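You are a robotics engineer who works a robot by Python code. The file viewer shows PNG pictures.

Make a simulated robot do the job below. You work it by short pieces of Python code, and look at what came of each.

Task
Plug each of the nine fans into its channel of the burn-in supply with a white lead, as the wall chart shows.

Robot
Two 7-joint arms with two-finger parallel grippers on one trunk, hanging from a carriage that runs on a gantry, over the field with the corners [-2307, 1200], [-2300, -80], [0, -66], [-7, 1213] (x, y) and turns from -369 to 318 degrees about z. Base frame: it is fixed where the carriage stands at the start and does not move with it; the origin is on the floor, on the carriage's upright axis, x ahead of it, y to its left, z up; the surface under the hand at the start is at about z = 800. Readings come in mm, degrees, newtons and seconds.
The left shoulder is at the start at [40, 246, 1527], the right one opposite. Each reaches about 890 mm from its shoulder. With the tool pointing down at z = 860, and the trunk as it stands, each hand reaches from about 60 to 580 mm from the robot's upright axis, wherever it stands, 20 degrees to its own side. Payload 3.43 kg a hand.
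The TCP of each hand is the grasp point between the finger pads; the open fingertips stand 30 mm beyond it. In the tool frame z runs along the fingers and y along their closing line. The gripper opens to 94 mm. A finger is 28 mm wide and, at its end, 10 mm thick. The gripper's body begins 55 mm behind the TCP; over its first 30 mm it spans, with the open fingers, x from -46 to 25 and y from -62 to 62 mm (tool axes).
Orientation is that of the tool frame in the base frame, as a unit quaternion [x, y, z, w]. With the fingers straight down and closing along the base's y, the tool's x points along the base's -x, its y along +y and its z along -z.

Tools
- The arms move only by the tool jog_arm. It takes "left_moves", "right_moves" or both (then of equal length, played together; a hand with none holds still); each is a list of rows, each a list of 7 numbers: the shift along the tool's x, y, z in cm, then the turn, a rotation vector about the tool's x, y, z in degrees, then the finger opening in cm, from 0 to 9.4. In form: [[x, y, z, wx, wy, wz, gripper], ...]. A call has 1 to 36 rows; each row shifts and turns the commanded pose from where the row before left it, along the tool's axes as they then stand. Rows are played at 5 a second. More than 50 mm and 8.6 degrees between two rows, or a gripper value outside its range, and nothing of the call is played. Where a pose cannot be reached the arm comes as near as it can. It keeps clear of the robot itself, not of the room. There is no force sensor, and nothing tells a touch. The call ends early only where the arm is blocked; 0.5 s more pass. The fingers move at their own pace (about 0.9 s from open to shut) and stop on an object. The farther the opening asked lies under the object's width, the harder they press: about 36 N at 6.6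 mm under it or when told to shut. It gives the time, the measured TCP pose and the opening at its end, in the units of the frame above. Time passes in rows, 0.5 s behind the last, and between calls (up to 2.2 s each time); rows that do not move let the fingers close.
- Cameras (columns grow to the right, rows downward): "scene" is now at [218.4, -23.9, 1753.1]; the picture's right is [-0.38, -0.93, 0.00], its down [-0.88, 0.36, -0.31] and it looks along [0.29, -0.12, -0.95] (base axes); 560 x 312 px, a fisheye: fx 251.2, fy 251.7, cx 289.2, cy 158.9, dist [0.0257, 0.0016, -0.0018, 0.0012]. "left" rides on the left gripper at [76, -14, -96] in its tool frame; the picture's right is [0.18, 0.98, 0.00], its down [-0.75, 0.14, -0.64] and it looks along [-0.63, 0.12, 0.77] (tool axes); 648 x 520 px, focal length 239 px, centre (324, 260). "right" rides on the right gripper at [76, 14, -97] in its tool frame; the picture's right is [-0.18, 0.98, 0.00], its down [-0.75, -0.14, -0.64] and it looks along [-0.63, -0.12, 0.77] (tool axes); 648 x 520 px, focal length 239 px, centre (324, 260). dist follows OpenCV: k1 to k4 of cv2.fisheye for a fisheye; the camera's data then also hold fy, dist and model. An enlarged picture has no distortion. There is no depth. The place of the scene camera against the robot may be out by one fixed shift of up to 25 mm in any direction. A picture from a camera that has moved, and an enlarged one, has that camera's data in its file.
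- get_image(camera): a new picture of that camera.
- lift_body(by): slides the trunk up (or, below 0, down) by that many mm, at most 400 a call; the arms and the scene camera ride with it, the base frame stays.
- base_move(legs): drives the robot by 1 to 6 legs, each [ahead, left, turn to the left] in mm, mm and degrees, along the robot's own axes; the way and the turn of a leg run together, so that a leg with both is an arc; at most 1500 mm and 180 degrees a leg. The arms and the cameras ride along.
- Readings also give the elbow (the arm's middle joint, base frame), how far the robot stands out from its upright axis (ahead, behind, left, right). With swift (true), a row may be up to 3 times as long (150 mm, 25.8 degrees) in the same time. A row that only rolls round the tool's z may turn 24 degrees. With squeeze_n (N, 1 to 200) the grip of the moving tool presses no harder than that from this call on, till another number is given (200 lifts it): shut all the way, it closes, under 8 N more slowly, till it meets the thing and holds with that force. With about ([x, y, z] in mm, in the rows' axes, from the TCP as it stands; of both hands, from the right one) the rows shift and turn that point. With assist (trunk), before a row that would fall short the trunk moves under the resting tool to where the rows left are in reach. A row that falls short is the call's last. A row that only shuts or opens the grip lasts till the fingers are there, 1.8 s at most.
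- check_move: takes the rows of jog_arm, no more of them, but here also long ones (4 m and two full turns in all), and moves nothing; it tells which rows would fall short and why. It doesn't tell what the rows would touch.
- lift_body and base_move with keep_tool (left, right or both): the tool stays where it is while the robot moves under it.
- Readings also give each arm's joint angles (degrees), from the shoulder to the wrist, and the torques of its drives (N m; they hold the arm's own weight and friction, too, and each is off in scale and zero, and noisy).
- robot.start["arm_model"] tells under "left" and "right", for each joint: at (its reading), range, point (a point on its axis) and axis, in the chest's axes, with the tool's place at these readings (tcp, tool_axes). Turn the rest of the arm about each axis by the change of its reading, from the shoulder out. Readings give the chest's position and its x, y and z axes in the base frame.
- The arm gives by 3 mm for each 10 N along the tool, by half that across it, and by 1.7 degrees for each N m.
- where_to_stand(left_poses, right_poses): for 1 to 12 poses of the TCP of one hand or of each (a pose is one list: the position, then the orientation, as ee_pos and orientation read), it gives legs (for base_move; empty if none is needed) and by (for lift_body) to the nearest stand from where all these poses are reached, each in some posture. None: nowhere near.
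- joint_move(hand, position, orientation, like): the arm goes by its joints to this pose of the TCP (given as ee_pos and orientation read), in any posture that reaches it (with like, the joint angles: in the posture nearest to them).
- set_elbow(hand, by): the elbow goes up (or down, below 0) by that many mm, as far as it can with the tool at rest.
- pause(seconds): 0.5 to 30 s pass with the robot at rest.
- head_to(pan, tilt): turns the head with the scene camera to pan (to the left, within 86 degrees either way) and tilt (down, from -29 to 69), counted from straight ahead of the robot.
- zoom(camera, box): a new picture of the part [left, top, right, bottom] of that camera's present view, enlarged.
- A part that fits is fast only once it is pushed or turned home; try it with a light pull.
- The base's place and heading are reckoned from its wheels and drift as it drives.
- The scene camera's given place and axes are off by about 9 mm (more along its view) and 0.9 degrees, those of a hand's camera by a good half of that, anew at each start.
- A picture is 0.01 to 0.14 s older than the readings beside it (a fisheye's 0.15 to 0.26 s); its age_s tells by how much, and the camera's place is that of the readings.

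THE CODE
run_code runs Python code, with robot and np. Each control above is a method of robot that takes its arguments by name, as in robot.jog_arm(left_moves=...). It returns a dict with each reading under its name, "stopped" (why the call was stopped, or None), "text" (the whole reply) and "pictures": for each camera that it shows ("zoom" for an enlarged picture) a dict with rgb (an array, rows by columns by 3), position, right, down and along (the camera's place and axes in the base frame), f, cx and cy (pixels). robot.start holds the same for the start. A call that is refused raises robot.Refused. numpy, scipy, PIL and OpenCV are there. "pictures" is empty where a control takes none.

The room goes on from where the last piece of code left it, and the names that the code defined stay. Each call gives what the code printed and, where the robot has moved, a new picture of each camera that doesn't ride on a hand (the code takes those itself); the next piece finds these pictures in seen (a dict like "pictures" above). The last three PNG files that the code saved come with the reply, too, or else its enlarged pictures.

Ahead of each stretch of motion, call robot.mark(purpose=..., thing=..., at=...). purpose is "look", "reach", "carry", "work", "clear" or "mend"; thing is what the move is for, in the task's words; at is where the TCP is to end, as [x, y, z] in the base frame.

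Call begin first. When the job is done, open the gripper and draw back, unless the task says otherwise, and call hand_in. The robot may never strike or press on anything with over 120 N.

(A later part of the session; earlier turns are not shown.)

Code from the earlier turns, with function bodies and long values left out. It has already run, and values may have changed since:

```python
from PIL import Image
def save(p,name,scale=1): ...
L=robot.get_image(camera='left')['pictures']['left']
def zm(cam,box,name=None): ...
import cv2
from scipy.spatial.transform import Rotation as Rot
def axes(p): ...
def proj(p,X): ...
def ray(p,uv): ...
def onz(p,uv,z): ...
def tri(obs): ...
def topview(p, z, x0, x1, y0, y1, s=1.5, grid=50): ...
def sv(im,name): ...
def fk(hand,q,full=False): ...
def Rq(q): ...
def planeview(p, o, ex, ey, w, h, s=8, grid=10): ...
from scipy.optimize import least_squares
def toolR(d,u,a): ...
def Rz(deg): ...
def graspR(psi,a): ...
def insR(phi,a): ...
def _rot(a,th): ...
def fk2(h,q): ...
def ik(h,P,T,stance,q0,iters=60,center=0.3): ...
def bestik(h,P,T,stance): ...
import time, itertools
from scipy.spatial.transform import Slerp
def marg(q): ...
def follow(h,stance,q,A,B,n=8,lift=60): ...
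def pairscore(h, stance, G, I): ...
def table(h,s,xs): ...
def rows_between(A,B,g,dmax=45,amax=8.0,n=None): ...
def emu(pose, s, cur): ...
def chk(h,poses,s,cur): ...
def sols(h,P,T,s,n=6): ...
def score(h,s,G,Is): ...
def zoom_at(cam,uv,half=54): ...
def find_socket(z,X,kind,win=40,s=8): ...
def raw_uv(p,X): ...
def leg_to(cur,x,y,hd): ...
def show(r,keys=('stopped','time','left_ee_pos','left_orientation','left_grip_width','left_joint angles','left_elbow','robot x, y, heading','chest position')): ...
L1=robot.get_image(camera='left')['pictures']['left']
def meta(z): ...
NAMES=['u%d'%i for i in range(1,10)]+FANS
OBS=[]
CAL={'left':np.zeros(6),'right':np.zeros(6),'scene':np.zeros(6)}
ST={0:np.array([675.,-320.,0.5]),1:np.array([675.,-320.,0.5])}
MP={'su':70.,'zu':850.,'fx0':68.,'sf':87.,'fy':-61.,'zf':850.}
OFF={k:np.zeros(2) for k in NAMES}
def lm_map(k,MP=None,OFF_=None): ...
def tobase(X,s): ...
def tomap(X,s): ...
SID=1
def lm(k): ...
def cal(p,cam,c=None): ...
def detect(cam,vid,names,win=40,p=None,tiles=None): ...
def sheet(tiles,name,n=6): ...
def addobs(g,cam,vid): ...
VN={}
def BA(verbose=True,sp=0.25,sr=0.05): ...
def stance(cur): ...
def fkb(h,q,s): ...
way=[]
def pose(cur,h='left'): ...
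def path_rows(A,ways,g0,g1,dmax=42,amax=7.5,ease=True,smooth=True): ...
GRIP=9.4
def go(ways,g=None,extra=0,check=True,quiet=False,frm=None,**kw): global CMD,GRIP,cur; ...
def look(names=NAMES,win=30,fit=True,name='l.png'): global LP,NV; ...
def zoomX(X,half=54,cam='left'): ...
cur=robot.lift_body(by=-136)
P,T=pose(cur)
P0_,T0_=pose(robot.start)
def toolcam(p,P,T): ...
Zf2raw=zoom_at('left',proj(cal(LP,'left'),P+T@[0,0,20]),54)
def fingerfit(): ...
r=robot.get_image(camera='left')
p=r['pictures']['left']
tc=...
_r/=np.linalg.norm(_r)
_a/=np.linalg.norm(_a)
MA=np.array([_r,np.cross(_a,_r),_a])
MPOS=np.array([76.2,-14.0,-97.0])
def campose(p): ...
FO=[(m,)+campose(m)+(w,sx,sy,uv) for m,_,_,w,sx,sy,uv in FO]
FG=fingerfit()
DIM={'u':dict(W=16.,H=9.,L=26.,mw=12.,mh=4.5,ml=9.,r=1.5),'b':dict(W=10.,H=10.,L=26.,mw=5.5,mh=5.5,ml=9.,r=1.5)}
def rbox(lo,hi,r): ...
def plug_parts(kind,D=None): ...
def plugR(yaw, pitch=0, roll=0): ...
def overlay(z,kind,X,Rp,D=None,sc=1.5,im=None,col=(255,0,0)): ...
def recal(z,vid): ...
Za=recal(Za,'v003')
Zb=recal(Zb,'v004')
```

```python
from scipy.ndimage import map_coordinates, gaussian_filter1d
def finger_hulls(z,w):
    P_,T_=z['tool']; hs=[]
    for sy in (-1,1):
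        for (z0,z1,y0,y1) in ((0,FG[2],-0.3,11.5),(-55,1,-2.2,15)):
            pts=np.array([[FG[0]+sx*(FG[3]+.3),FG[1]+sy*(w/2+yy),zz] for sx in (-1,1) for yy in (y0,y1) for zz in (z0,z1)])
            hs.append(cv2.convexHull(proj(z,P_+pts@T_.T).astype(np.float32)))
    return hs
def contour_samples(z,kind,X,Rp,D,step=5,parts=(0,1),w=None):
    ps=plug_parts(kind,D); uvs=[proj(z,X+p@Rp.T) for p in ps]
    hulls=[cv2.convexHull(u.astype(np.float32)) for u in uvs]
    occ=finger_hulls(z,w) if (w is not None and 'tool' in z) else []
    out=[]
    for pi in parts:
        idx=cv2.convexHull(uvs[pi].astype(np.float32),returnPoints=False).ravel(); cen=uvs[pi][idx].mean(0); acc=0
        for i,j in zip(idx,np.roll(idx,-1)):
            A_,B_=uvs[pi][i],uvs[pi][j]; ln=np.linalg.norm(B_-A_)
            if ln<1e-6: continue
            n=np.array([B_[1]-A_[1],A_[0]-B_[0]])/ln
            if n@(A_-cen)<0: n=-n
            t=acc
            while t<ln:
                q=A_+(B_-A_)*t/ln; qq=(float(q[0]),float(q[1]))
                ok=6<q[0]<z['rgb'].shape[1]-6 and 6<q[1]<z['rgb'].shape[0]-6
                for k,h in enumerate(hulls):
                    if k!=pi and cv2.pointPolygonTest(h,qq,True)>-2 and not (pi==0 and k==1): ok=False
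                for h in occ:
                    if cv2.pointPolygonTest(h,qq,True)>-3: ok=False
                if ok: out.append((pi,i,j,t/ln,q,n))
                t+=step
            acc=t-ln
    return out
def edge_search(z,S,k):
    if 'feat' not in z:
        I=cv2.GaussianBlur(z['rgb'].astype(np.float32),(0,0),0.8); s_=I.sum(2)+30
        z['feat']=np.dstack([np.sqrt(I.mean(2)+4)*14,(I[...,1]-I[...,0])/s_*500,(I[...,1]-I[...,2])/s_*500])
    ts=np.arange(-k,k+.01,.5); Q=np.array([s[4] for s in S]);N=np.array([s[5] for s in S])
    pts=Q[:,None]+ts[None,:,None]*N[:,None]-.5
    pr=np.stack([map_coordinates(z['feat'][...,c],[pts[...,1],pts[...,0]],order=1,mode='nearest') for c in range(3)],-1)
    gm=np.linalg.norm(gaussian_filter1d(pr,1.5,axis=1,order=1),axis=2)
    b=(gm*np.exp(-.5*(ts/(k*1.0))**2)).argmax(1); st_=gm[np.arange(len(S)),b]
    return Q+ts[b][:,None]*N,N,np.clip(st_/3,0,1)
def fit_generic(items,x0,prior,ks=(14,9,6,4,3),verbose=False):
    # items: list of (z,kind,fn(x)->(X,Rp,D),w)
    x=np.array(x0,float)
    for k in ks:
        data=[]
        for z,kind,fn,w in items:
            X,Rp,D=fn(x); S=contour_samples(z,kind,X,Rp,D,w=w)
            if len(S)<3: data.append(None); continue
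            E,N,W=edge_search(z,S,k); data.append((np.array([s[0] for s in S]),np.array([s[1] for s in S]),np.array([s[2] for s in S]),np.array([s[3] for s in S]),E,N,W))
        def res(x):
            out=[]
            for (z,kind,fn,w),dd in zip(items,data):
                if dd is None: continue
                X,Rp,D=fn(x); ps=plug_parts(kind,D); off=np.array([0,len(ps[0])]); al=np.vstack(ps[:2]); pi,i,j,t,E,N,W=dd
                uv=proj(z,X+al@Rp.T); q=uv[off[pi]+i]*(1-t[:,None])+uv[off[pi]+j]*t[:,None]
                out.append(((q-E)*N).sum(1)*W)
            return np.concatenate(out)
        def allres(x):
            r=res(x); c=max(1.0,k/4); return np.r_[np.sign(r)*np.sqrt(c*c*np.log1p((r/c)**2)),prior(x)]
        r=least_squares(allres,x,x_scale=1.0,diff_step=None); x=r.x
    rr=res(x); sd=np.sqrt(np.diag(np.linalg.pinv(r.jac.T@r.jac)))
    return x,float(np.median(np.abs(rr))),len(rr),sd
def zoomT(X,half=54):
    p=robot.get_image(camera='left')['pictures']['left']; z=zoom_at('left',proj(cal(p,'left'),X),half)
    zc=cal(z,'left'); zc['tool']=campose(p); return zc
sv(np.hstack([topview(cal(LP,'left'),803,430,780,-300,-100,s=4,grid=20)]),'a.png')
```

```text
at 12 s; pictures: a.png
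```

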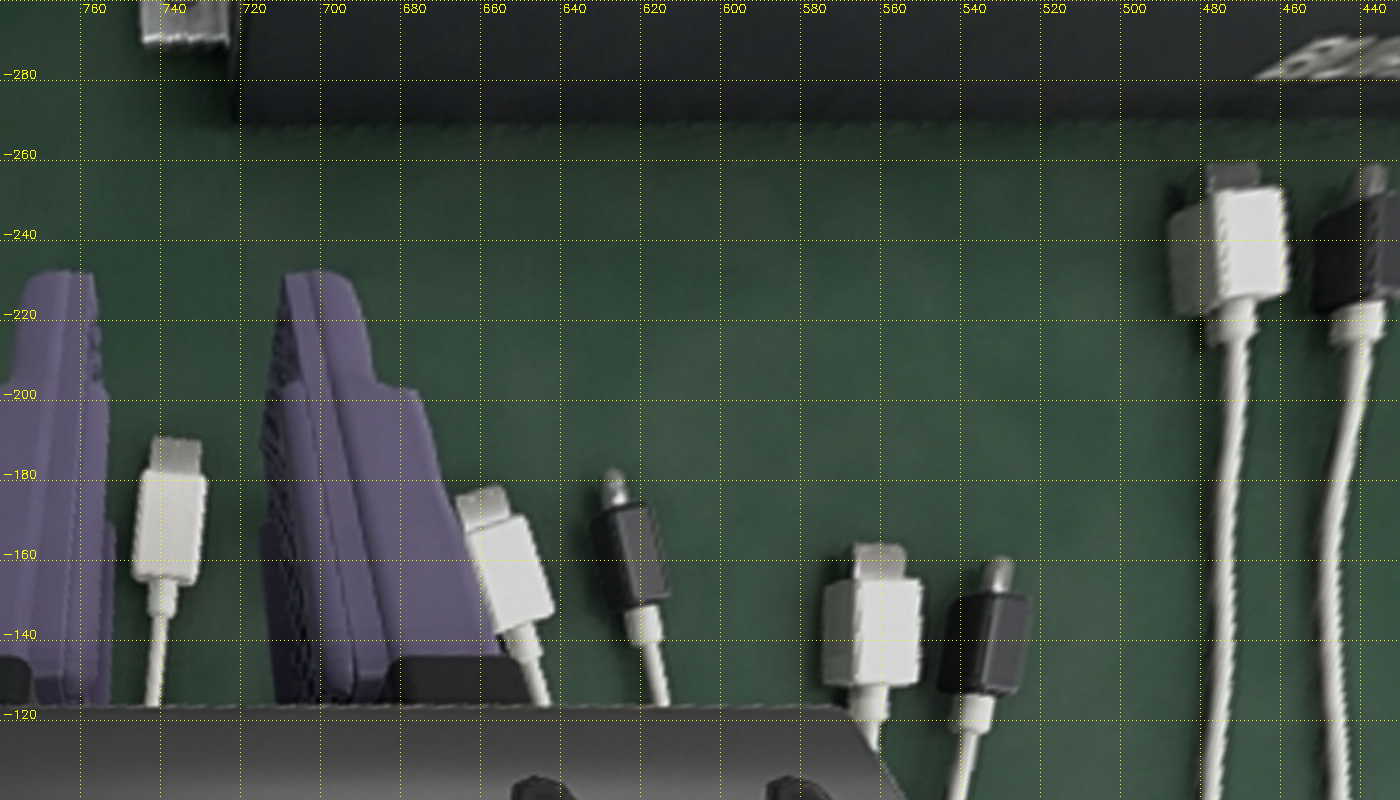

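```python
Z3=zoomT([547,-145,803]); Z4=zoomT([457,-240,803]); Z2=zoomT([625,-160,803])
def dimfit(kind,plugs,D0):
    keys=['W','H','L','mw','mh','ml'] if kind=='u' else ['W','H','L','mw','ml']
    n=len(plugs); x0=[798.5]+[D0[k] for k in keys]+[v for p in plugs for v in p[0]]
    def mk(i):
        def fn(x):
            D=dict(D0); D.update(zip(keys,x[1:1+len(keys)])); o=1+len(keys)+3*i
            return np.array([x[o],x[o+1],x[0]+D['H']/2]),plugR(x[o+2]),D
        return fn
    items=[(z,kind,mk(i),None) for i,p in enumerate(plugs) for z in p[1]]
    x,med,nn,sd=fit_generic(items,x0,lambda x:(x-np.array(x0))/5.0,ks=(12,8,6,4,3,3))
    print(kind,'table',x[0].round(2),dict(zip(keys,x[1:].round(2))),x[1+len(keys):].reshape(-1,3),med,nn,sd[:7])
    return x,items
xu,iu=dimfit('u',[((736.5,-181.5,-4.5),[Za,Zb]),((560.5,-154,-1),[Z3]),((472,-250,0),[Z4])],DIM['u'])
xb,ib=dimfit('b',[((703,-178,-3),[Za]),((531,-151,-5),[Z3]),((625.5,-174,12),[Z2])],DIM['b'])
tl=[]
for its,x in ((iu,xu),(ib,xb)):
    for z,kind,fn,w in its:
        X,Rp,D=fn(x); im=overlay(z,kind,X,Rp,D); c=(proj(z,X-Rp[:,0]*12)*1.5).astype(int)
        tl.append(cv2.resize(np.array(Image.fromarray(im).crop((c[0]-250,c[1]-250,c[0]+250,c[1]+250))),(450,450)))
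sheet(tl,'a.png',4)
```

```text
u table 795.08 {'W': np.float64(16.36), 'H': np.float64(10.69), 'L': np.float64(26.15), 'mw': np.float64(12.33), 'mh': np.float64(4.63), 'ml': np.float64(9.21)} [[ 736.41 -182.04   -5.45]
 [ 559.83 -155.05   -1.48]
 [ 470.87 -251.16    3.69]] 0.15457201003187818 512 [0.38 0.04 0.05 0.06 0.06 0.09 0.04]
b table 797.28 {'W': np.float64(12.05), 'H': np.float64(10.06), 'L': np.float64(25.09), 'mw': np.float64(5.48), 'ml': np.float64(9.74)} [[ 702.36 -178.22   -5.51]
 [ 531.24 -151.11   -9.64]
 [ 625.25 -173.23   12.47]] 0.4642376592987575 327 [1.93 0.1  0.16 0.23 0.07 0.11 0.22]
at 12 s; pictures: a.png
```

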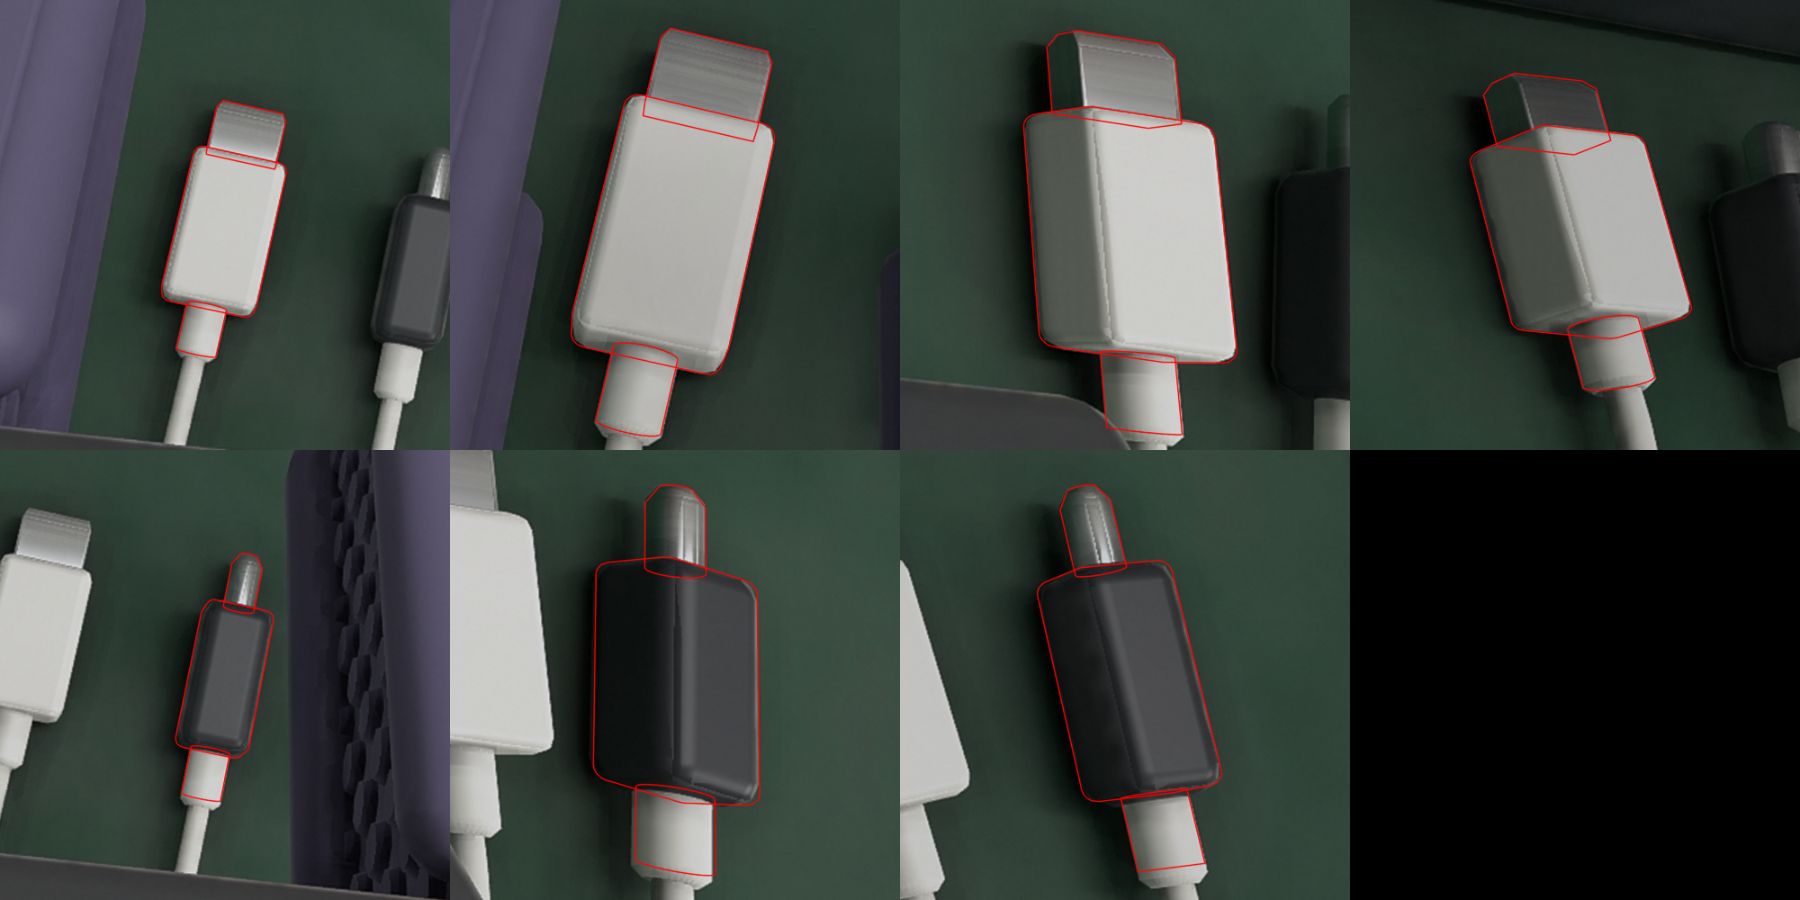

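```python
DIM['u'].update(W=16.1,H=10.4,L=26.05,mw=12.1,mh=4.55,ml=9.05); DIM['b'].update(W=11.,H=11.,L=26.,mw=5.5,mh=5.5,ml=9.05)
ZT=797.5; ATILT=57
def here():
    return campose(robot.get_image(camera='left')['pictures']['left'])
def grasp_pose(X,Rp,back=3.0,clear=1.5,a=None,dy=0):
    a=a or ATILT
    d=Rp[:,0].copy(); d[2]=0; d/=np.linalg.norm(d); T=toolR(d,[0,0,1],a)
    A=X-d*(back+2*FG[3]*np.cos(np.radians(a))); A[2]=ZT+clear
    return A-T@np.array([FG[0]-FG[3],FG[1]+dy,FG[2]]),T
def mv(ways,g=None,**kw):
    ok=go(ways,g=g,frm=here(),quiet=True,**kw)
    if ok:
        P,T=here(); W=ways[-1]
        print('t',cur['time'],'stop',cur['stopped'],'at',P.round(1),'err',(P-W[0]).round(2),np.degrees(Rot.from_matrix(T@W[1].T).as_rotvec()).round(2),'grip',cur['left_grip_width'],'q',np.round(cur['left_joint angles']).astype(int).tolist(),'chest',cur['chest position'][2])
    return ok
def fit_table(kind,zs,X0,yaw0,freez=True,w=None,ks=(14,9,6,4,3),sz=3.0,tilt=2.0):
    x0=np.array([X0[0],X0[1],ZT+DIM[kind]['H']/2 if len(X0)<3 else X0[2],yaw0,0,0])
    fn=lambda x:(x[:3],plugR(x[3],x[4],x[5]),DIM[kind])
    sg=np.array([10,10,sz if freez else .02,15,tilt/3,tilt/3])
    x,med,n,sd=fit_generic([(z,kind,fn,w) for z in zs],x0,lambda x:(x-x0)/sg,ks=ks)
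    print(kind,'plug',x.round(2),'table',round(x[2]-DIM[kind]['H']/2,2),'med',round(med,2),'n',n)
    return x[:3],plugR(*x[3:]),x
X,Rp,xx=fit_table('u',[Za,Zb],(736.4,-182),-5.4)
Gp=grasp_pose(X,Rp); print(Gp[0])
robot.mark(purpose='reach',thing='flat plug of the first white lead',at=Gp[0].round(1).tolist())
mv([(Gp[0]+[0,0,22],Gp[1])],g=2.6,dmax=25)
g=look()
Zc=zoomT(X-Rp[:,0]*8)
X,Rp,xx=fit_table('u',[Zc],X,xx[3],w=26)
sv(overlay(Zc,'u',X,Rp),'a.png')
```

```text
u plug [ 736.48 -181.49  802.45   -5.43   -0.32    0.06] table 797.25 med 0.48 n 235
[ 739.31 -146.19  828.96]
t 12.7 stop None at [ 739.4 -146.6  850. ] err [ 0.14 -0.37 -0.96] [-0.23 -0.03 -0.16] grip 26.0 q [42, 28, 111, 33, 27, -82, 31] chest 1390.8
{'u1': [0.9, 0.5], 'u2': [1.1, 0.8], 'u3': [1.2, 0.8], 'u4': [1.7, 1.1], 'pink': [0.8, 0.5], 'yellow': [1.1, 0.9], 'blue': [1.3, 1.1], 'green': [1.6, 1.4]}
cost 43.4 n 162 rms mm 0.054 max 0.2 ('v0', 'left') white
left [ 6.05  0.8  11.16 -0.15 -0.14 -0.31] +- [0.75 0.51 1.36 0.06 0.04 0.06]
right [ 0.62 -6.54 -2.15 -0.47  0.49 -0.08] +- [1.17 0.82 1.4  0.1  0.07 0.08]
ST [ 673.13 -317.67    0.35] +- [0.6  0.77 0.06]
{'su': (np.float64(70.2), np.float64(0.13)), 'zu': (np.float64(837.49), np.float64(1.38)), 'fx0': (np.float64(80.28), np.float64(0.23)), 'sf': (np.float64(90.26), np.float64(0.16)), 'fy': (np.float64(-73.11), np.float64(0.16)), 'zf': (np.float64(823.48), np.float64(1.39))}
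view noise [0.37 0.31 0.28 0.05 0.05 0.03] last [-0.03  0.01  0.03  0.01  0.02 -0.01]
u plug [ 737.76 -181.78  802.08   -5.57    0.75   -0.16] table 796.88 med 0.48 n 176
at 13 s; pictures: scene, l.png, a.png
```

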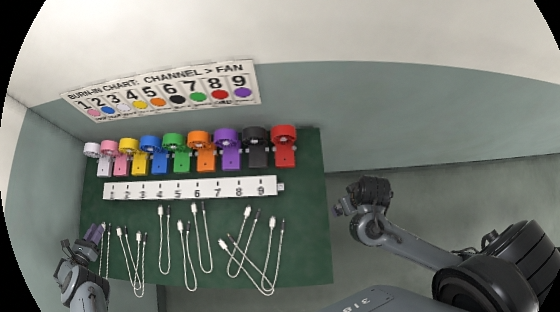

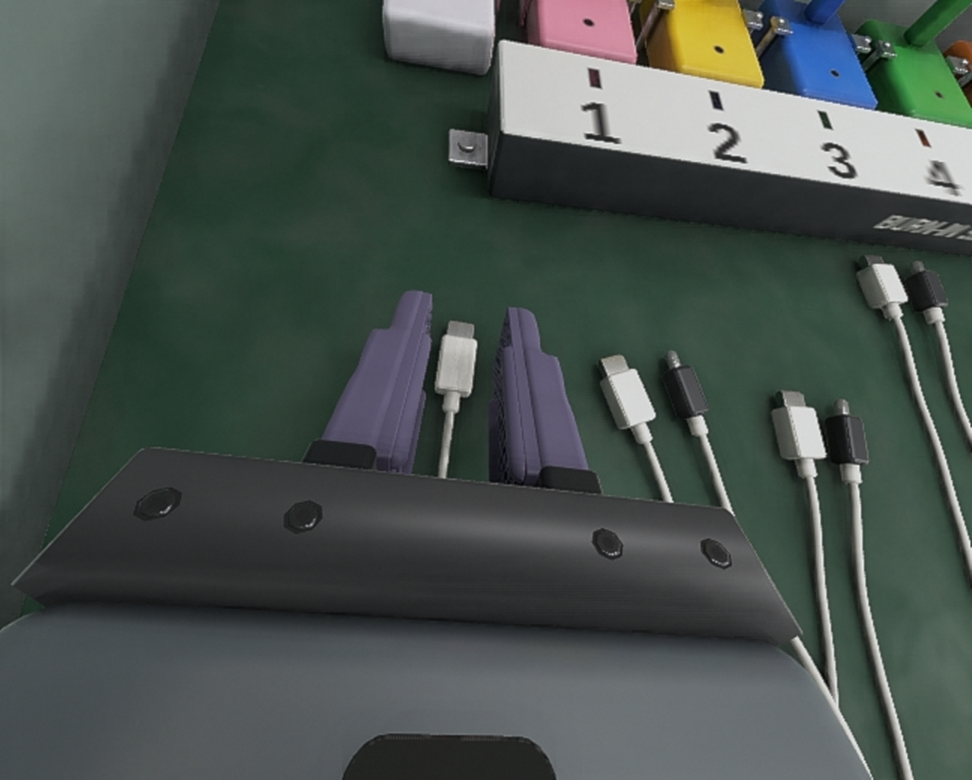

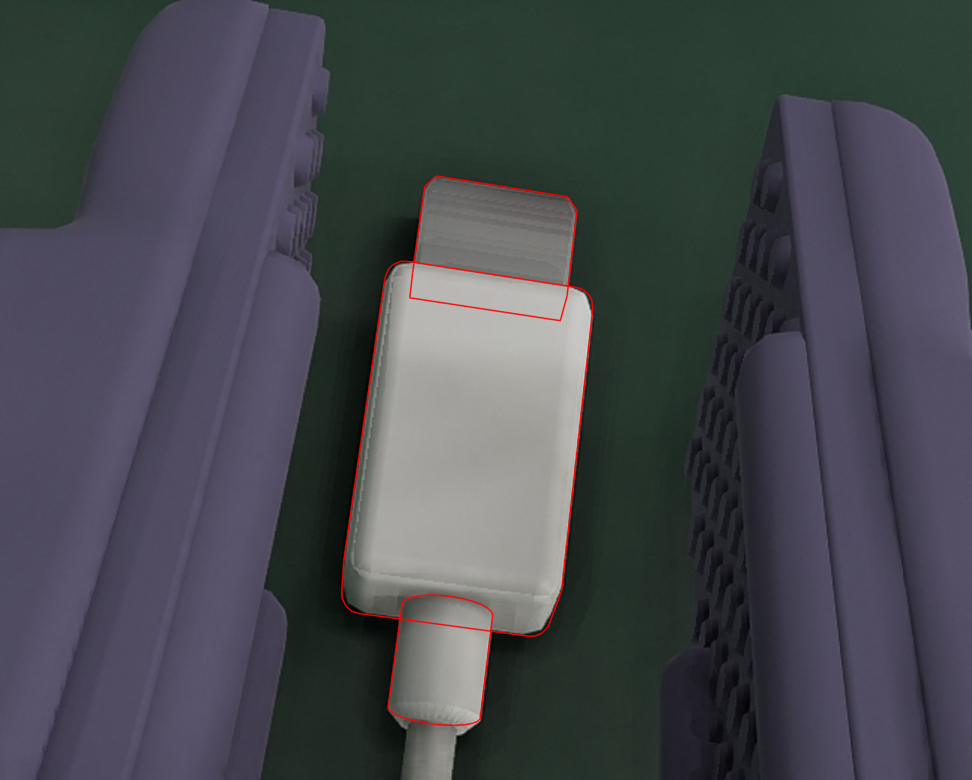

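```python
ZT=797.0
FO=[(m,)+campose(m)+(w,sx,sy,uv) for m,_,_,w,sx,sy,uv in FO]; FG=fingerfit()
Gp=grasp_pose(X,Rp); print(Gp[0])
def held_from(Gp,X,Rp):
    # plug pose in the tool frame
    return Gp[1].T@(X-Gp[0]),Gp[1].T@Rp
def ins_pose(S,H,phi,h,kind):
    # tool pose that puts the plug's tip h above socket S, plug upright, camera side toward phi
    ph=np.radians(phi-ST[SID][2]); u=np.array([-np.cos(ph),np.sin(ph),0]); d=np.array([0,0,-1.])
    Rw=np.c_[d,np.cross(u,d),u]; T=Rw@H[1].T
    Xf=np.asarray(S,float)+[0,0,h+DIM[kind]['ml']]
    return Xf-T@H[0],T
def carry_ways(A,B,zmid,t1=0.12,t2=0.62,up=35):
    sl=Slerp([0,1],Rot.from_matrix([A[1],B[1]]))
    P1=A[0]+(B[0]-A[0])*[.04,.04,0]+[0,0,up]
    P2=A[0]+(B[0]-A[0])*0.5; P2[2]=zmid
    P3=B[0]+(A[0]-B[0])*[.06,.06,0]; P3[2]=max(B[0][2]+10,(zmid+B[0][2])/2)
    return [(P1,sl(t1*.5).as_matrix()),(P2,sl(t2).as_matrix()),(P3,sl(.97).as_matrix()),B]
Hh=held_from(Gp,X,Rp); print(Hh)
I=ins_pose(lm('u1'),Hh,0,14,'u'); print(I)
W=carry_ways(Gp,I,915)
rows,_=path_rows(here(),[Gp]+W+[ins_pose(lm('u1'),Hh,0,-11,'u')],2.6,2.6); print(len(rows),robot.check_move(left_moves=rows)['text'])
```

```text
finger centre x,y, tip z, half width, pad offset [-2.35 -0.77 31.74 13.73  1.  ] res [-0.3  0.2 -0.4  0.6  0.8 -0.9 -0.3  0.9  0.8 -0.8  0.1 -1. ]
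[ 740.47 -146.05  829.27]
(array([-3.3 , -0.77, 44.85]), array([[ 0.53, -0.  ,  0.85],
       [-0.  , -1.  , -0.  ],
       [ 0.85,  0.  , -0.53]]))
(array([ 646.42, -317.  ,  896.71]), array([[-0.85, -0.  ,  0.53],
       [-0.  ,  1.  ,  0.  ],
       [-0.53,  0.  , -0.85]]))
18 every row is in reach
at 13 s; pictures: scene
```

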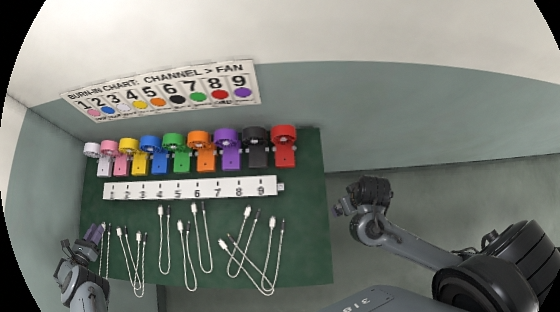

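```python
mv([Gp],g=2.6,dmax=12)
Zd=zoomT(X-Rp[:,0]*8)
X,Rp,xx=fit_table('u',[Zd],X,xx[3],w=26)
Ph,Th=here(); Hh=held_from((Ph,Th),X,Rp); print('plug in tool',Hh[0])
A_=Ph+Th@np.array([FG[0]-FG[3],FG[1],FG[2]]); print('low corner over bench',A_[2]-(X[2]-5.2))
sv(overlay(Zd,'u',X,Rp),'a.png')
```

```text
t 13.4 stop None at [ 738.8 -145.5  829. ] err [-1.67  0.6  -0.31] [-0.   -0.    0.14] grip 26.0 q [37, 33, 116, 20, 19, -75, 37] chest 1390.7
u plug [ 736.06 -181.44  802.42   -5.51    1.42   -0.15] table 797.22 med 0.25 n 199
plug in tool [-2.61 -0.68 44.72]
low corner over bench 0.9733858073035435
at 13 s; pictures: scene, a.png
```

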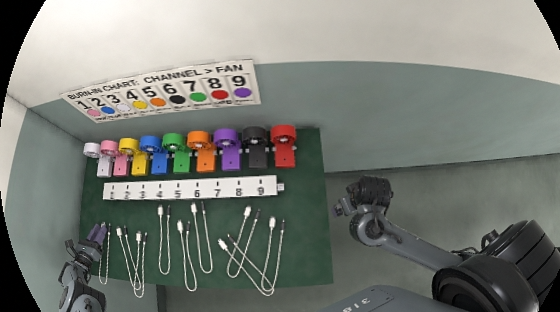

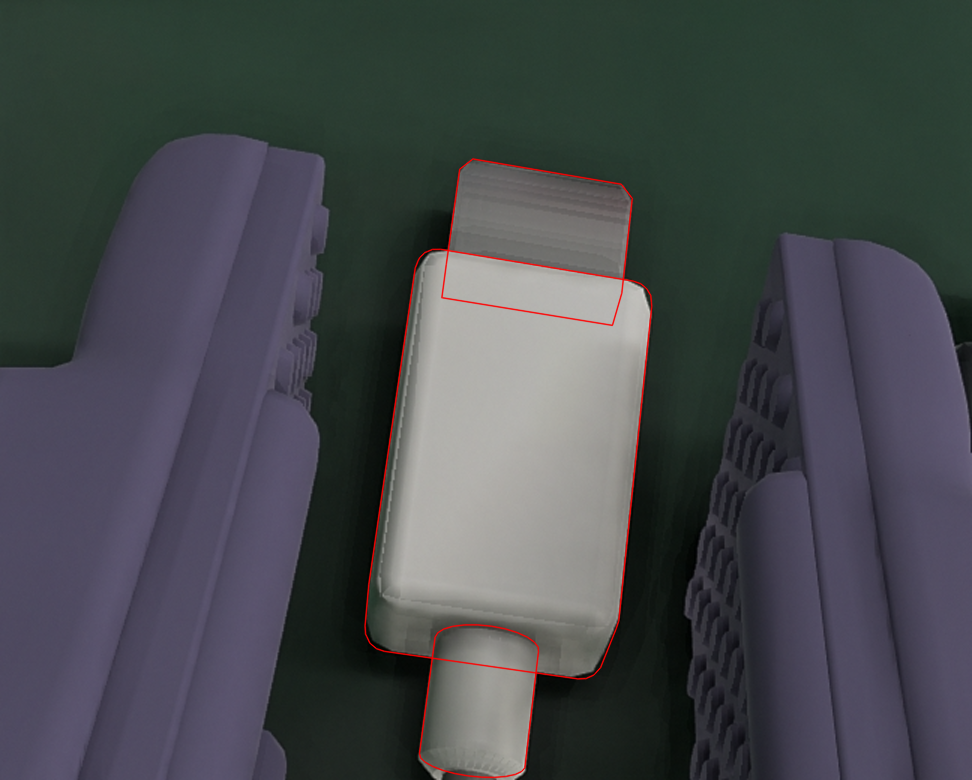

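```python
def grip(g,**kw):
    global cur,GRIP
    cur=robot.jog_arm(left_moves=[[0,0,0,0,0,0,g]],**kw); GRIP=g; print('t',cur['time'],'grip',cur['left_grip_width'],cur['stopped'])
def zoom_tool(Xt,half=54):
    p=robot.get_image(camera='left')['pictures']['left']; P,T=campose(p)
    z=zoom_at('left',proj(cal(p,'left'),P+T@Xt),half)
    q=dict(z); q['position']=MPOS.copy(); q['right'],q['down'],q['along']=MA
    q=cal(q,'left'); q['tool']=(np.zeros(3),np.eye(3)); return q
def fit_held(kind,H,sp=(1.0,1.0,1.0),sr=(1.,3.,1.),z=None,ks=(14,9,6,4,3),name='a.png'):
    z=z or zoom_tool(H[0]+H[1][:,0]*0)
    fn=lambda x:(H[0]+H[1]@x[:3],H[1]@Rot.from_rotvec(np.radians(x[3:])).as_matrix(),DIM[kind])
    x,med,n,sd=fit_generic([(z,kind,fn,cur['left_grip_width'])],np.zeros(6),lambda x:x/np.r_[sp,sr]*.7,ks=ks)
    X,Rp,_=fn(x); print('held shift(d,w,u)',x[:3].round(2),'turn',x[3:].round(2),'sd',sd.round(2),'med',round(med,2),'n',n,'X',X.round(2),'tilt',np.degrees(np.arctan2(Rp[2,0],Rp[0,0])).round(1))
    if name: sv(overlay(z,kind,X,Rp),name)
    return X,Rp
grip(0)
H0=(Hh[0],Th.T@plugR(xx[3])); H1=fit_held('u',H0)
```

```text
t 14.2 grip 14.8 None
held shift(d,w,u) [-0.38  0.09  0.08] turn [ 1.37  0.62 -0.33] sd [0.25 0.05 0.43 0.64 0.31 0.4 ] med 0.02 n 78 X [-2.75 -0.77 44.35] tilt 57.6
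at 14 s; pictures: scene, a.png
```

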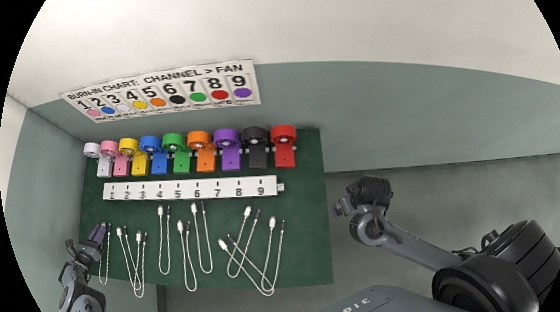

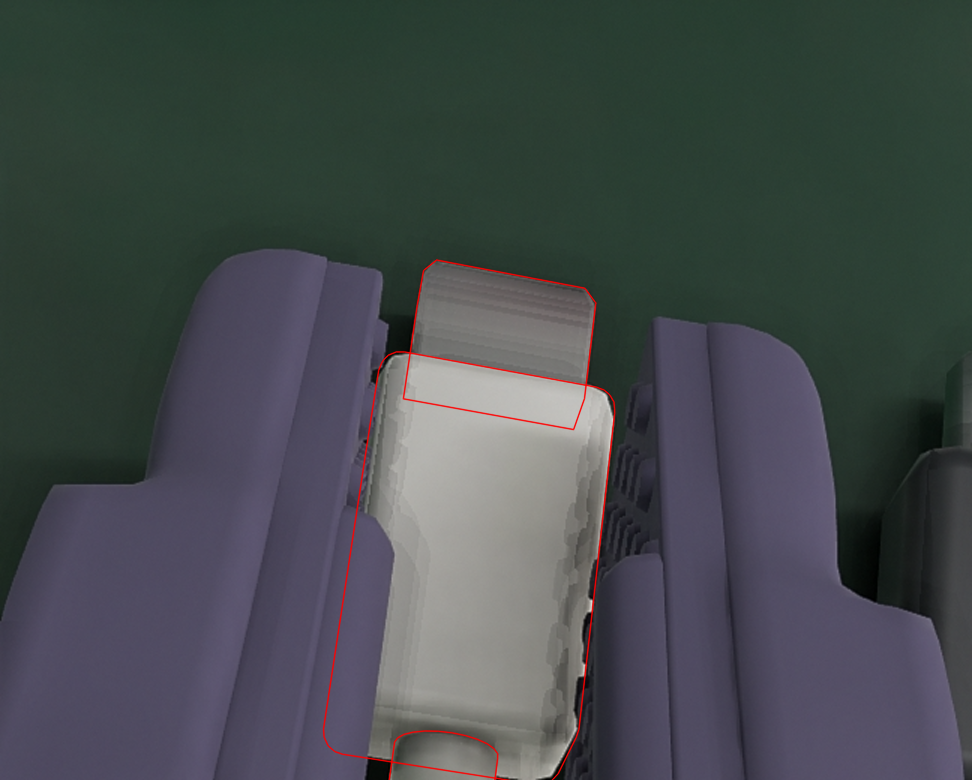

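```python
HELD=(H1[0],H0[1])
I=ins_pose(lm('u1'),HELD,0,14,'u')
W=carry_ways(here(),I,915)
robot.mark(purpose='carry',thing='flat plug of the first white lead to channel 1',at=ins_pose(lm('u1'),HELD,0,-9,'u')[0].round(1).tolist())
mv(W[:2],dmax=30,amax=7)
g=look(fit=False)
def scz(box=(70,130,190,310),name='s.png'):
    z=zm('scene',list(box)); save(z,name,1.6); return z
zs=scz((70,160,200,290))
```

```text
t 17.1 stop None at [ 692.8 -230.8  914.4] err [-0.51  0.91 -0.56] [-0.38  0.27 -0.06] grip 14.8 q [29, 4, 43, 71, 41, -78, 17] chest 1390.7
{'u1': [0.9, 1.1], 'white': [0.7, 1.1]}
at 18 s; pictures: scene, l.png, s.png
```

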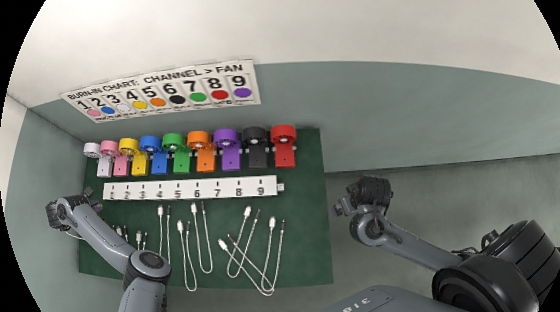

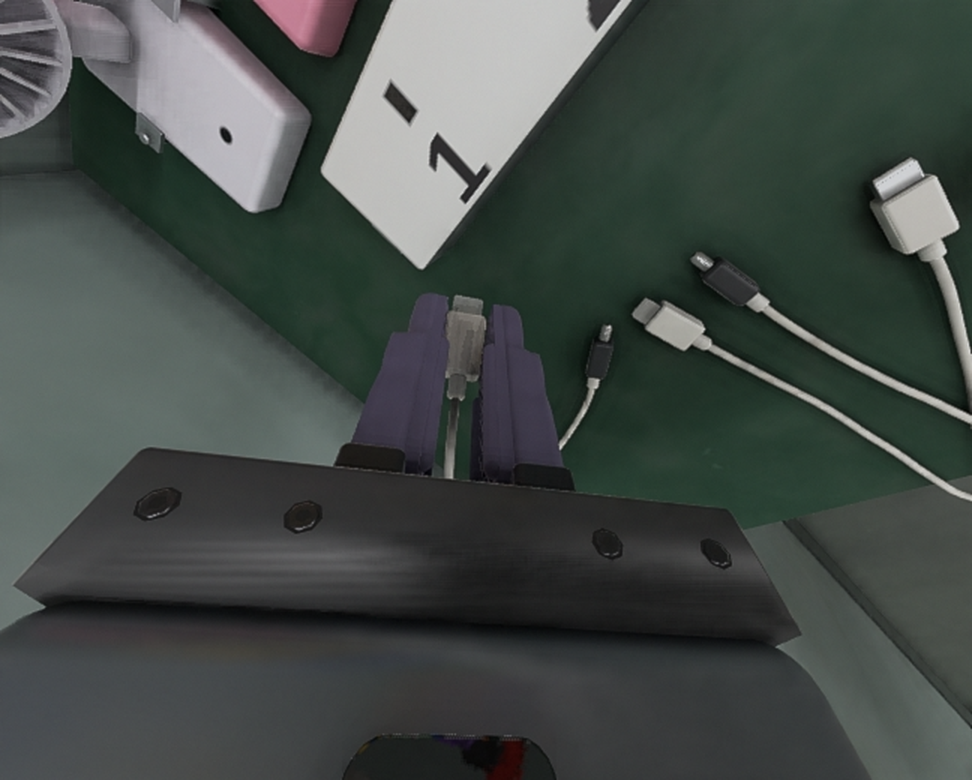

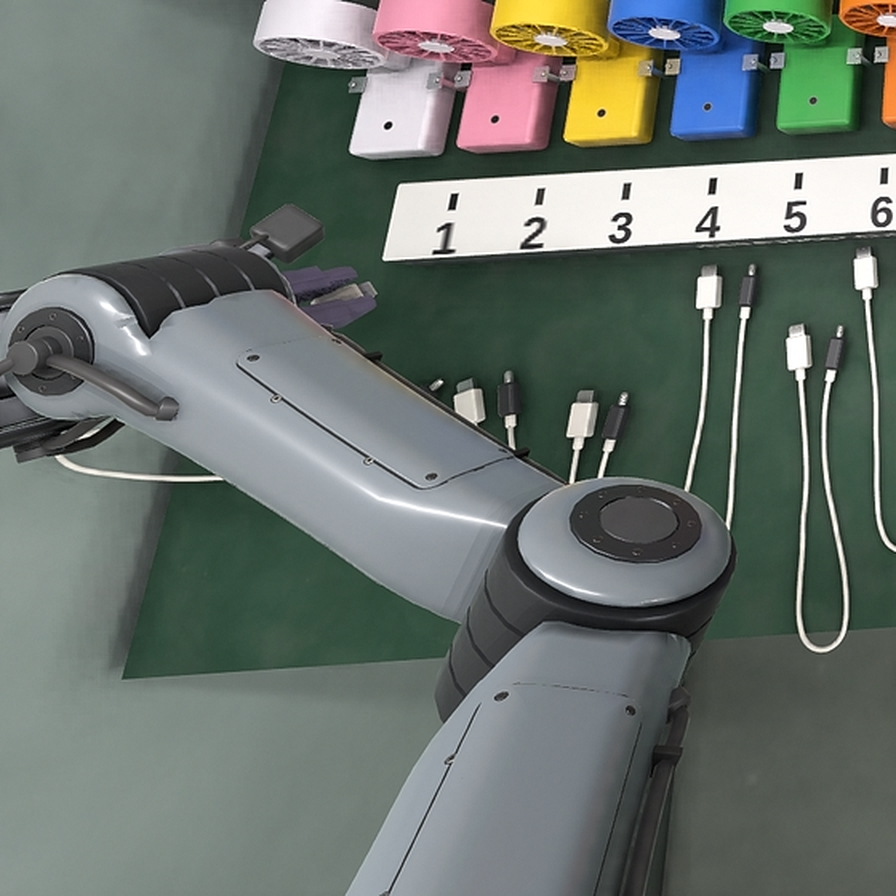

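```python
mv(W[2:],dmax=30,amax=7)
g=look(fit=False)
zs=scz((70,160,200,290))
```

```text
t 20.3 stop None at [ 645.7 -317.   897.2] err [-1.    0.02  0.97] [ 0.4  -0.19 -0.01] grip 14.8 q [27, 8, 2, 58, 54, -60, 13] chest 1391.4
{'u1': [5.3, 0.8], 'u2': [2.8, 0.8], 'white': [6.9, -1.3], 'pink': [4.2, -1.2]}
at 21 s; pictures: scene, l.png, s.png
```

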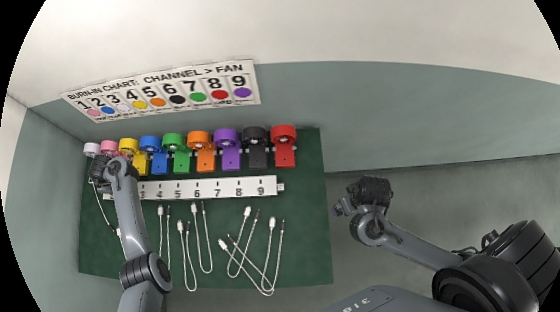

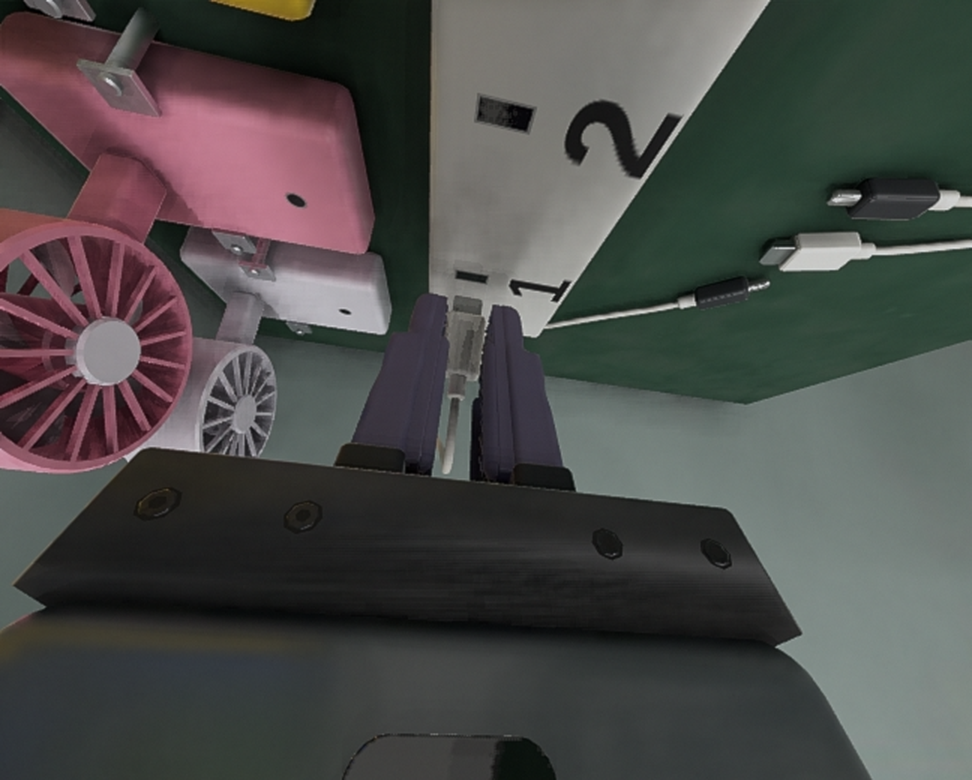

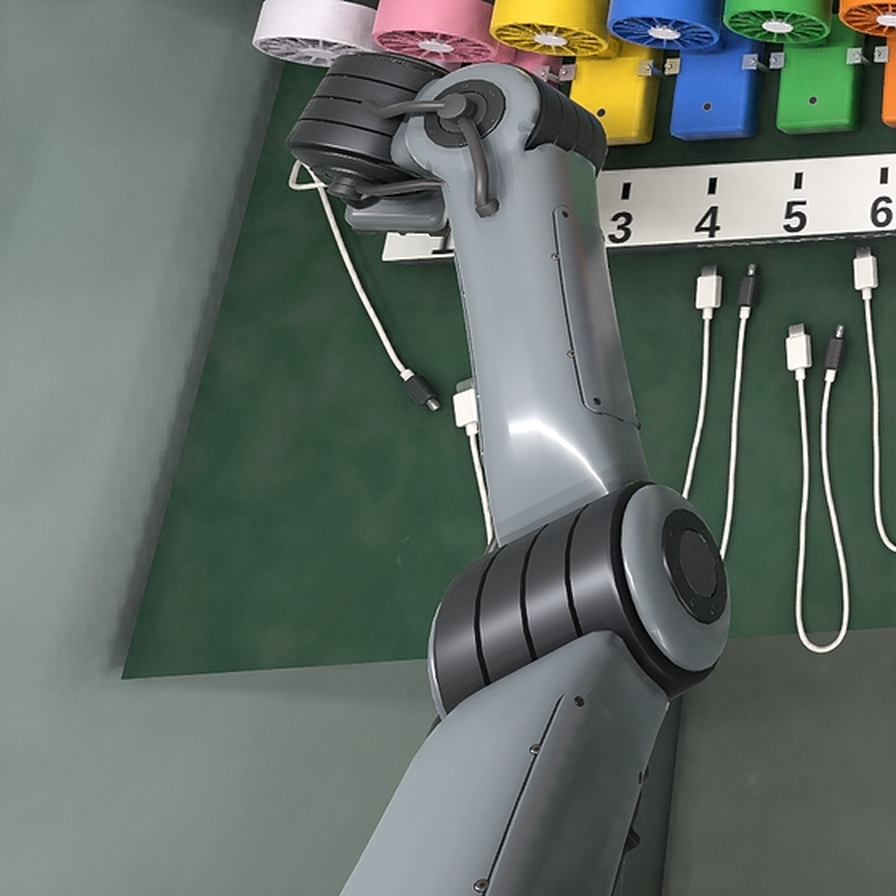

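```python
def BA(verbose=True,sp=0.8,sr=0.12,fixcal=False):
    views=sorted({o[0] for o in OBS}); cams=sorted({o[1] for o in OBS}); sids=sorted(ST); mk=list(MP)
    x0=np.r_[np.concatenate([CAL[c] for c in cams]),np.concatenate([ST[s] for s in sids]),[MP[k] for k in mk],np.concatenate([OFF[k] for k in NAMES]),np.concatenate([VN.get(v,np.zeros(6)) for v in views])]
    n=len(OBS)
    pos=np.array([o[4]['position'] for o in OBS],float); A=np.array([axes(o[4]) for o in OBS])
    nuv=np.array([[(o[5][0]-o[4]['cx'])/o[4]['f'],(o[5][1]-o[4]['cy'])/o[4]['f'],1] for o in OBS]); nuv/=np.linalg.norm(nuv,axis=1)[:,None]
    ci=np.array([cams.index(o[1]) for o in OBS]); si=np.array([sids.index(o[2]) for o in OBS]); ki=np.array([NAMES.index(o[3]) for o in OBS]); vi=np.array([views.index(o[0]) for o in OBS])
    def un(x):
        i=0;C=x[i:i+6*len(cams)].reshape(-1,6);i+=C.size;S=x[i:i+3*len(sids)].reshape(-1,3);i+=S.size
        M=dict(zip(mk,x[i:i+len(mk)]));i+=len(mk);O=x[i:i+36].reshape(-1,2);i+=36;V=x[i:].reshape(-1,6);return C,S,M,O,V
    def err(x):
        C,S,M,O,V=un(x); Od=dict(zip(NAMES,O)); X=np.array([lm_map(k,M,Od) for k in NAMES])[ki]
        s=S[si];c,sn=np.cos(np.radians(s[:,2])),np.sin(np.radians(s[:,2]))
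        Xb=np.c_[c*X[:,0]-sn*X[:,1]+s[:,0],sn*X[:,0]+c*X[:,1]+s[:,1],X[:,2]]
        cc=C[ci]+V[vi]
        Xc=Rot.from_rotvec(np.radians(cc[:,3:])).apply(np.einsum('nij,nj->ni',A,Xb-pos)-cc[:,:3])
        d=np.linalg.norm(Xc,axis=1)
        return Xc/d[:,None]-nuv,d
    def fing(c):
        out=[]
        for m,P_,T_,w,sx,sy,uv in FO:
            X=P_+T_@np.array([sx*13.73,sy*(w/2+1.0),30]); out+=list((proj(cal(m,'left',c),X)-uv)/m['f']*1430/6)
        return np.array(out)
    def res(x):
        C,S,M,O,V=un(x); e,d=err(x)
        sig=np.hypot(0.0003,0.04/d)
        return np.r_[(e/sig[:,None]).ravel(),(C/[5,5,7,.5,.5,.5]).ravel(),(np.diff(S,axis=0)/[5,5,.5]).ravel(),(O/0.05).ravel(),(V/[sp,sp,sp,sr,sr,sr]).ravel(),fing(C[cams.index('left')])]
    r=least_squares(res,x0,method='lm')
    C,S,M,O,V=un(r.x)
    for c,v in zip(cams,C): CAL[c]=v.copy()
    for s,v in zip(sids,S): ST[s]=v.copy()
    MP.update(M)
    for k,v in zip(NAMES,O): OFF[k]=v.copy()
    for k,v in zip(views,V): VN[k]=v.copy()
    sd=un(np.sqrt(np.diag(np.linalg.inv(r.jac.T@r.jac))))
    e,d=err(r.x); em=np.linalg.norm(e,axis=1)*d
    if verbose:
        print('cost',round(2*r.cost,1),'n',2*n,'rms mm',em.mean().round(3),'max',em.max().round(2),OBS[int(em.argmax())][0],OBS[int(em.argmax())][3])
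        for c,v,s_ in zip(cams,C,sd[0]): print(c,v,'+-',s_)
        print('ST',S[-1],'+-',sd[1][-1]); print({k:(float(round(M[k],2)),float(round(sd[2][k],2))) for k in mk})
        for v,vv in zip(views,V): print(v,vv)
BA(); FG=fingerfit()
```

```text
cost 28.0 n 174 rms mm 0.029 max 0.08 ('v1', 'left') u4
left [ 7.24  0.27  8.9  -0.14 -0.13 -0.34] +- [0.26 0.29 0.55 0.06 0.05 0.07]
right [ 1.99 -6.57 -4.78 -0.45  0.51 -0.13] +- [1.15 0.98 1.07 0.11 0.11 0.12]
ST [ 671.81 -316.67    0.28] +- [0.41 0.45 0.06]
{'su': (70.02, 0.09), 'zu': (840.15, 0.62), 'fx0': (80.08, 0.15), 'sf': (90.03, 0.12), 'fy': (-72.93, 0.11), 'zf': (826.13, 0.65)}
('v0', 'left') [-0.2  -0.03  0.28 -0.04 -0.02 -0.02]
('v0', 'right') [ 0.12 -0.19 -0.14 -0.03 -0.03  0.01]
('v002', 'left') [ 0.09  0.69 -0.47  0.06 -0.02 -0.06]
('v003', 'left') [ 0.03  0.73  0.2   0.08  0.03 -0.01]
('v004', 'left') [-0.04 -0.24  0.41  0.02 -0.1  -0.03]
('v005', 'left') [ 1.04  0.2   0.17  0.03 -0.06  0.04]
('v006', 'left') [-0.45  0.38 -0.53  0.02  0.06  0.08]
('v007', 'left') [-0.33 -0.26  0.85 -0.08  0.01  0.03]
('v1', 'left') [-0.14  0.42  0.14  0.01  0.09 -0.05]
('v1', 'right') [-0.07  0.02  0.08  0.01  0.06 -0.02]
finger centre x,y, tip z, half width, pad offset [-0.3   0.04 30.34 13.73  1.  ] res [-0.3  0.3 -0.4  0.5  0.8 -0.7 -0.2  1.   0.8 -0.9  0.1 -1.1]
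at 21 s; pictures: none, as the robot has not moved
```

```python
MP.update(su=70.,zu=840.,fx0=80.05,sf=90.,fy=-72.95,zf=826.); ZT=800.
for k in NAMES: OFF[k]=np.zeros(2)
def pnp(obs,sp=0.8,sr=0.12):
    # correction (camera axes) of one view from its socket sightings
    def res(v):
        out=[]
        for k,(m,uv) in obs.items():
            c=cal(m,'left',CAL['left']+v); X=lm(k); d=np.linalg.norm(X-c['position'])
            out+=list((proj(c,X)-uv)/m['f']/np.hypot(0.0003,0.04/d)/ (1+((uv[0]-m['cx'])**2+(uv[1]-m['cy'])**2)/m['f']**2)**.75)
        return np.r_[out,v/[sp,sp,sp,sr,sr,sr]]
    r=least_squares(res,np.zeros(6),loss='soft_l1',f_scale=2.5); return r.x,np.abs(r.fun[:-6]).max() if len(obs) else 0
for vid in ('v003','v004','v005'):
    VN[(vid,'left')],mx=pnp({o[3]:(o[4],o[5]) for o in OBS if o[0]==(vid,'left')}); print(vid,VN[(vid,'left')],mx)
Za=recal(Za,'v003'); Zb,Z2,Z3,Z4=[recal(z,'v004') for z in (Zb,Z2,Z3,Z4)]; Zc=recal(Zc,'v005')
def dimfit(kind,plugs,D0):
    keys=['W','H','L','mw','mh','ml','r'] if kind=='u' else ['W','H','L','mw','ml','r']
    n=len(plugs); x0=[800]+[D0[k] for k in keys]+[v for p in plugs for v in p[0]]
    def mk(i):
        def fn(x):
            D=dict(D0); D.update(zip(keys,x[1:1+len(keys)])); o=1+len(keys)+3*i
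            return np.array([x[o],x[o+1],x[0]+D['H']/2]),plugR(x[o+2]),D
        return fn
    items=[(z,kind,mk(i),None) for i,p in enumerate(plugs) for z in p[1]]
    sg=np.ones(len(x0))*5; sg[0]=0.01
    x,med,nn,sd=fit_generic(items,x0,lambda x:(x-np.array(x0))/sg,ks=(10,7,5,4,3,3))
    print(kind,'table',x[0].round(2),dict(zip(keys,x[1:].round(2).tolist())),x[1+len(keys):].reshape(-1,3),med,nn,sd[:7])
    return x,items
xu,iu=dimfit('u',[((735.5,-180.5,-5.4),[Za,Zb,Zc]),((560,-154,-1.5),[Z3]),((471.5,-249.5,3.5),[Z4])],DIM['u'])
xb,ib=dimfit('b',[((701.5,-177.5,-5.5),[Za]),((531.5,-150.5,-9),[Z3]),((625,-172.5,12.5),[Z2])],DIM['b'])
tl=[]
for its,x in ((iu,xu),(ib,xb)):
    for z,kind,fn,w in its:
        X_,Rp_,D=fn(x); im=overlay(z,kind,X_,Rp_,D); c=(proj(z,X_-Rp_[:,0]*12)*1.5).astype(int)
        tl.append(cv2.resize(np.array(Image.fromarray(im).crop((c[0]-250,c[1]-250,c[0]+250,c[1]+250))),(450,450)))
sheet(tl,'a.png',4)
```

```text
v003 [ 0.03  0.84  0.46  0.06  0.03 -0.02] 0.35734694394946415
v004 [-0.02 -0.16  0.67  0.   -0.1  -0.03] 0.5635155033596211
v005 [ 1.06  0.23  0.38  0.02 -0.05  0.04] 0.5332348043629246
u table 800.0 {'W': 15.97, 'H': 14.08, 'L': 24.33, 'mw': 12.17, 'mh': 0.17, 'ml': 9.99, 'r': 1.86} [[ 735.89 -179.51   -5.6 ]
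 [ 562.01 -153.63   -2.95]
 [ 474.15 -247.43    1.37]] 0.5417574175115739 689 [0.01 0.03 0.1  0.05 0.04 0.09 0.05]
b table 800.0 {'W': 12.19, 'H': 12.11, 'L': 25.68, 'mw': 5.44, 'ml': 9.37, 'r': 3.16} [[ 701.84 -177.7    -5.57]
 [ 533.   -151.39  -10.41]
 [ 625.9  -173.28   12.43]] 0.03892025639677948 323 [0.01 0.08 0.13 0.08 0.05 0.07 0.12]
at 21 s; pictures: a.png
```

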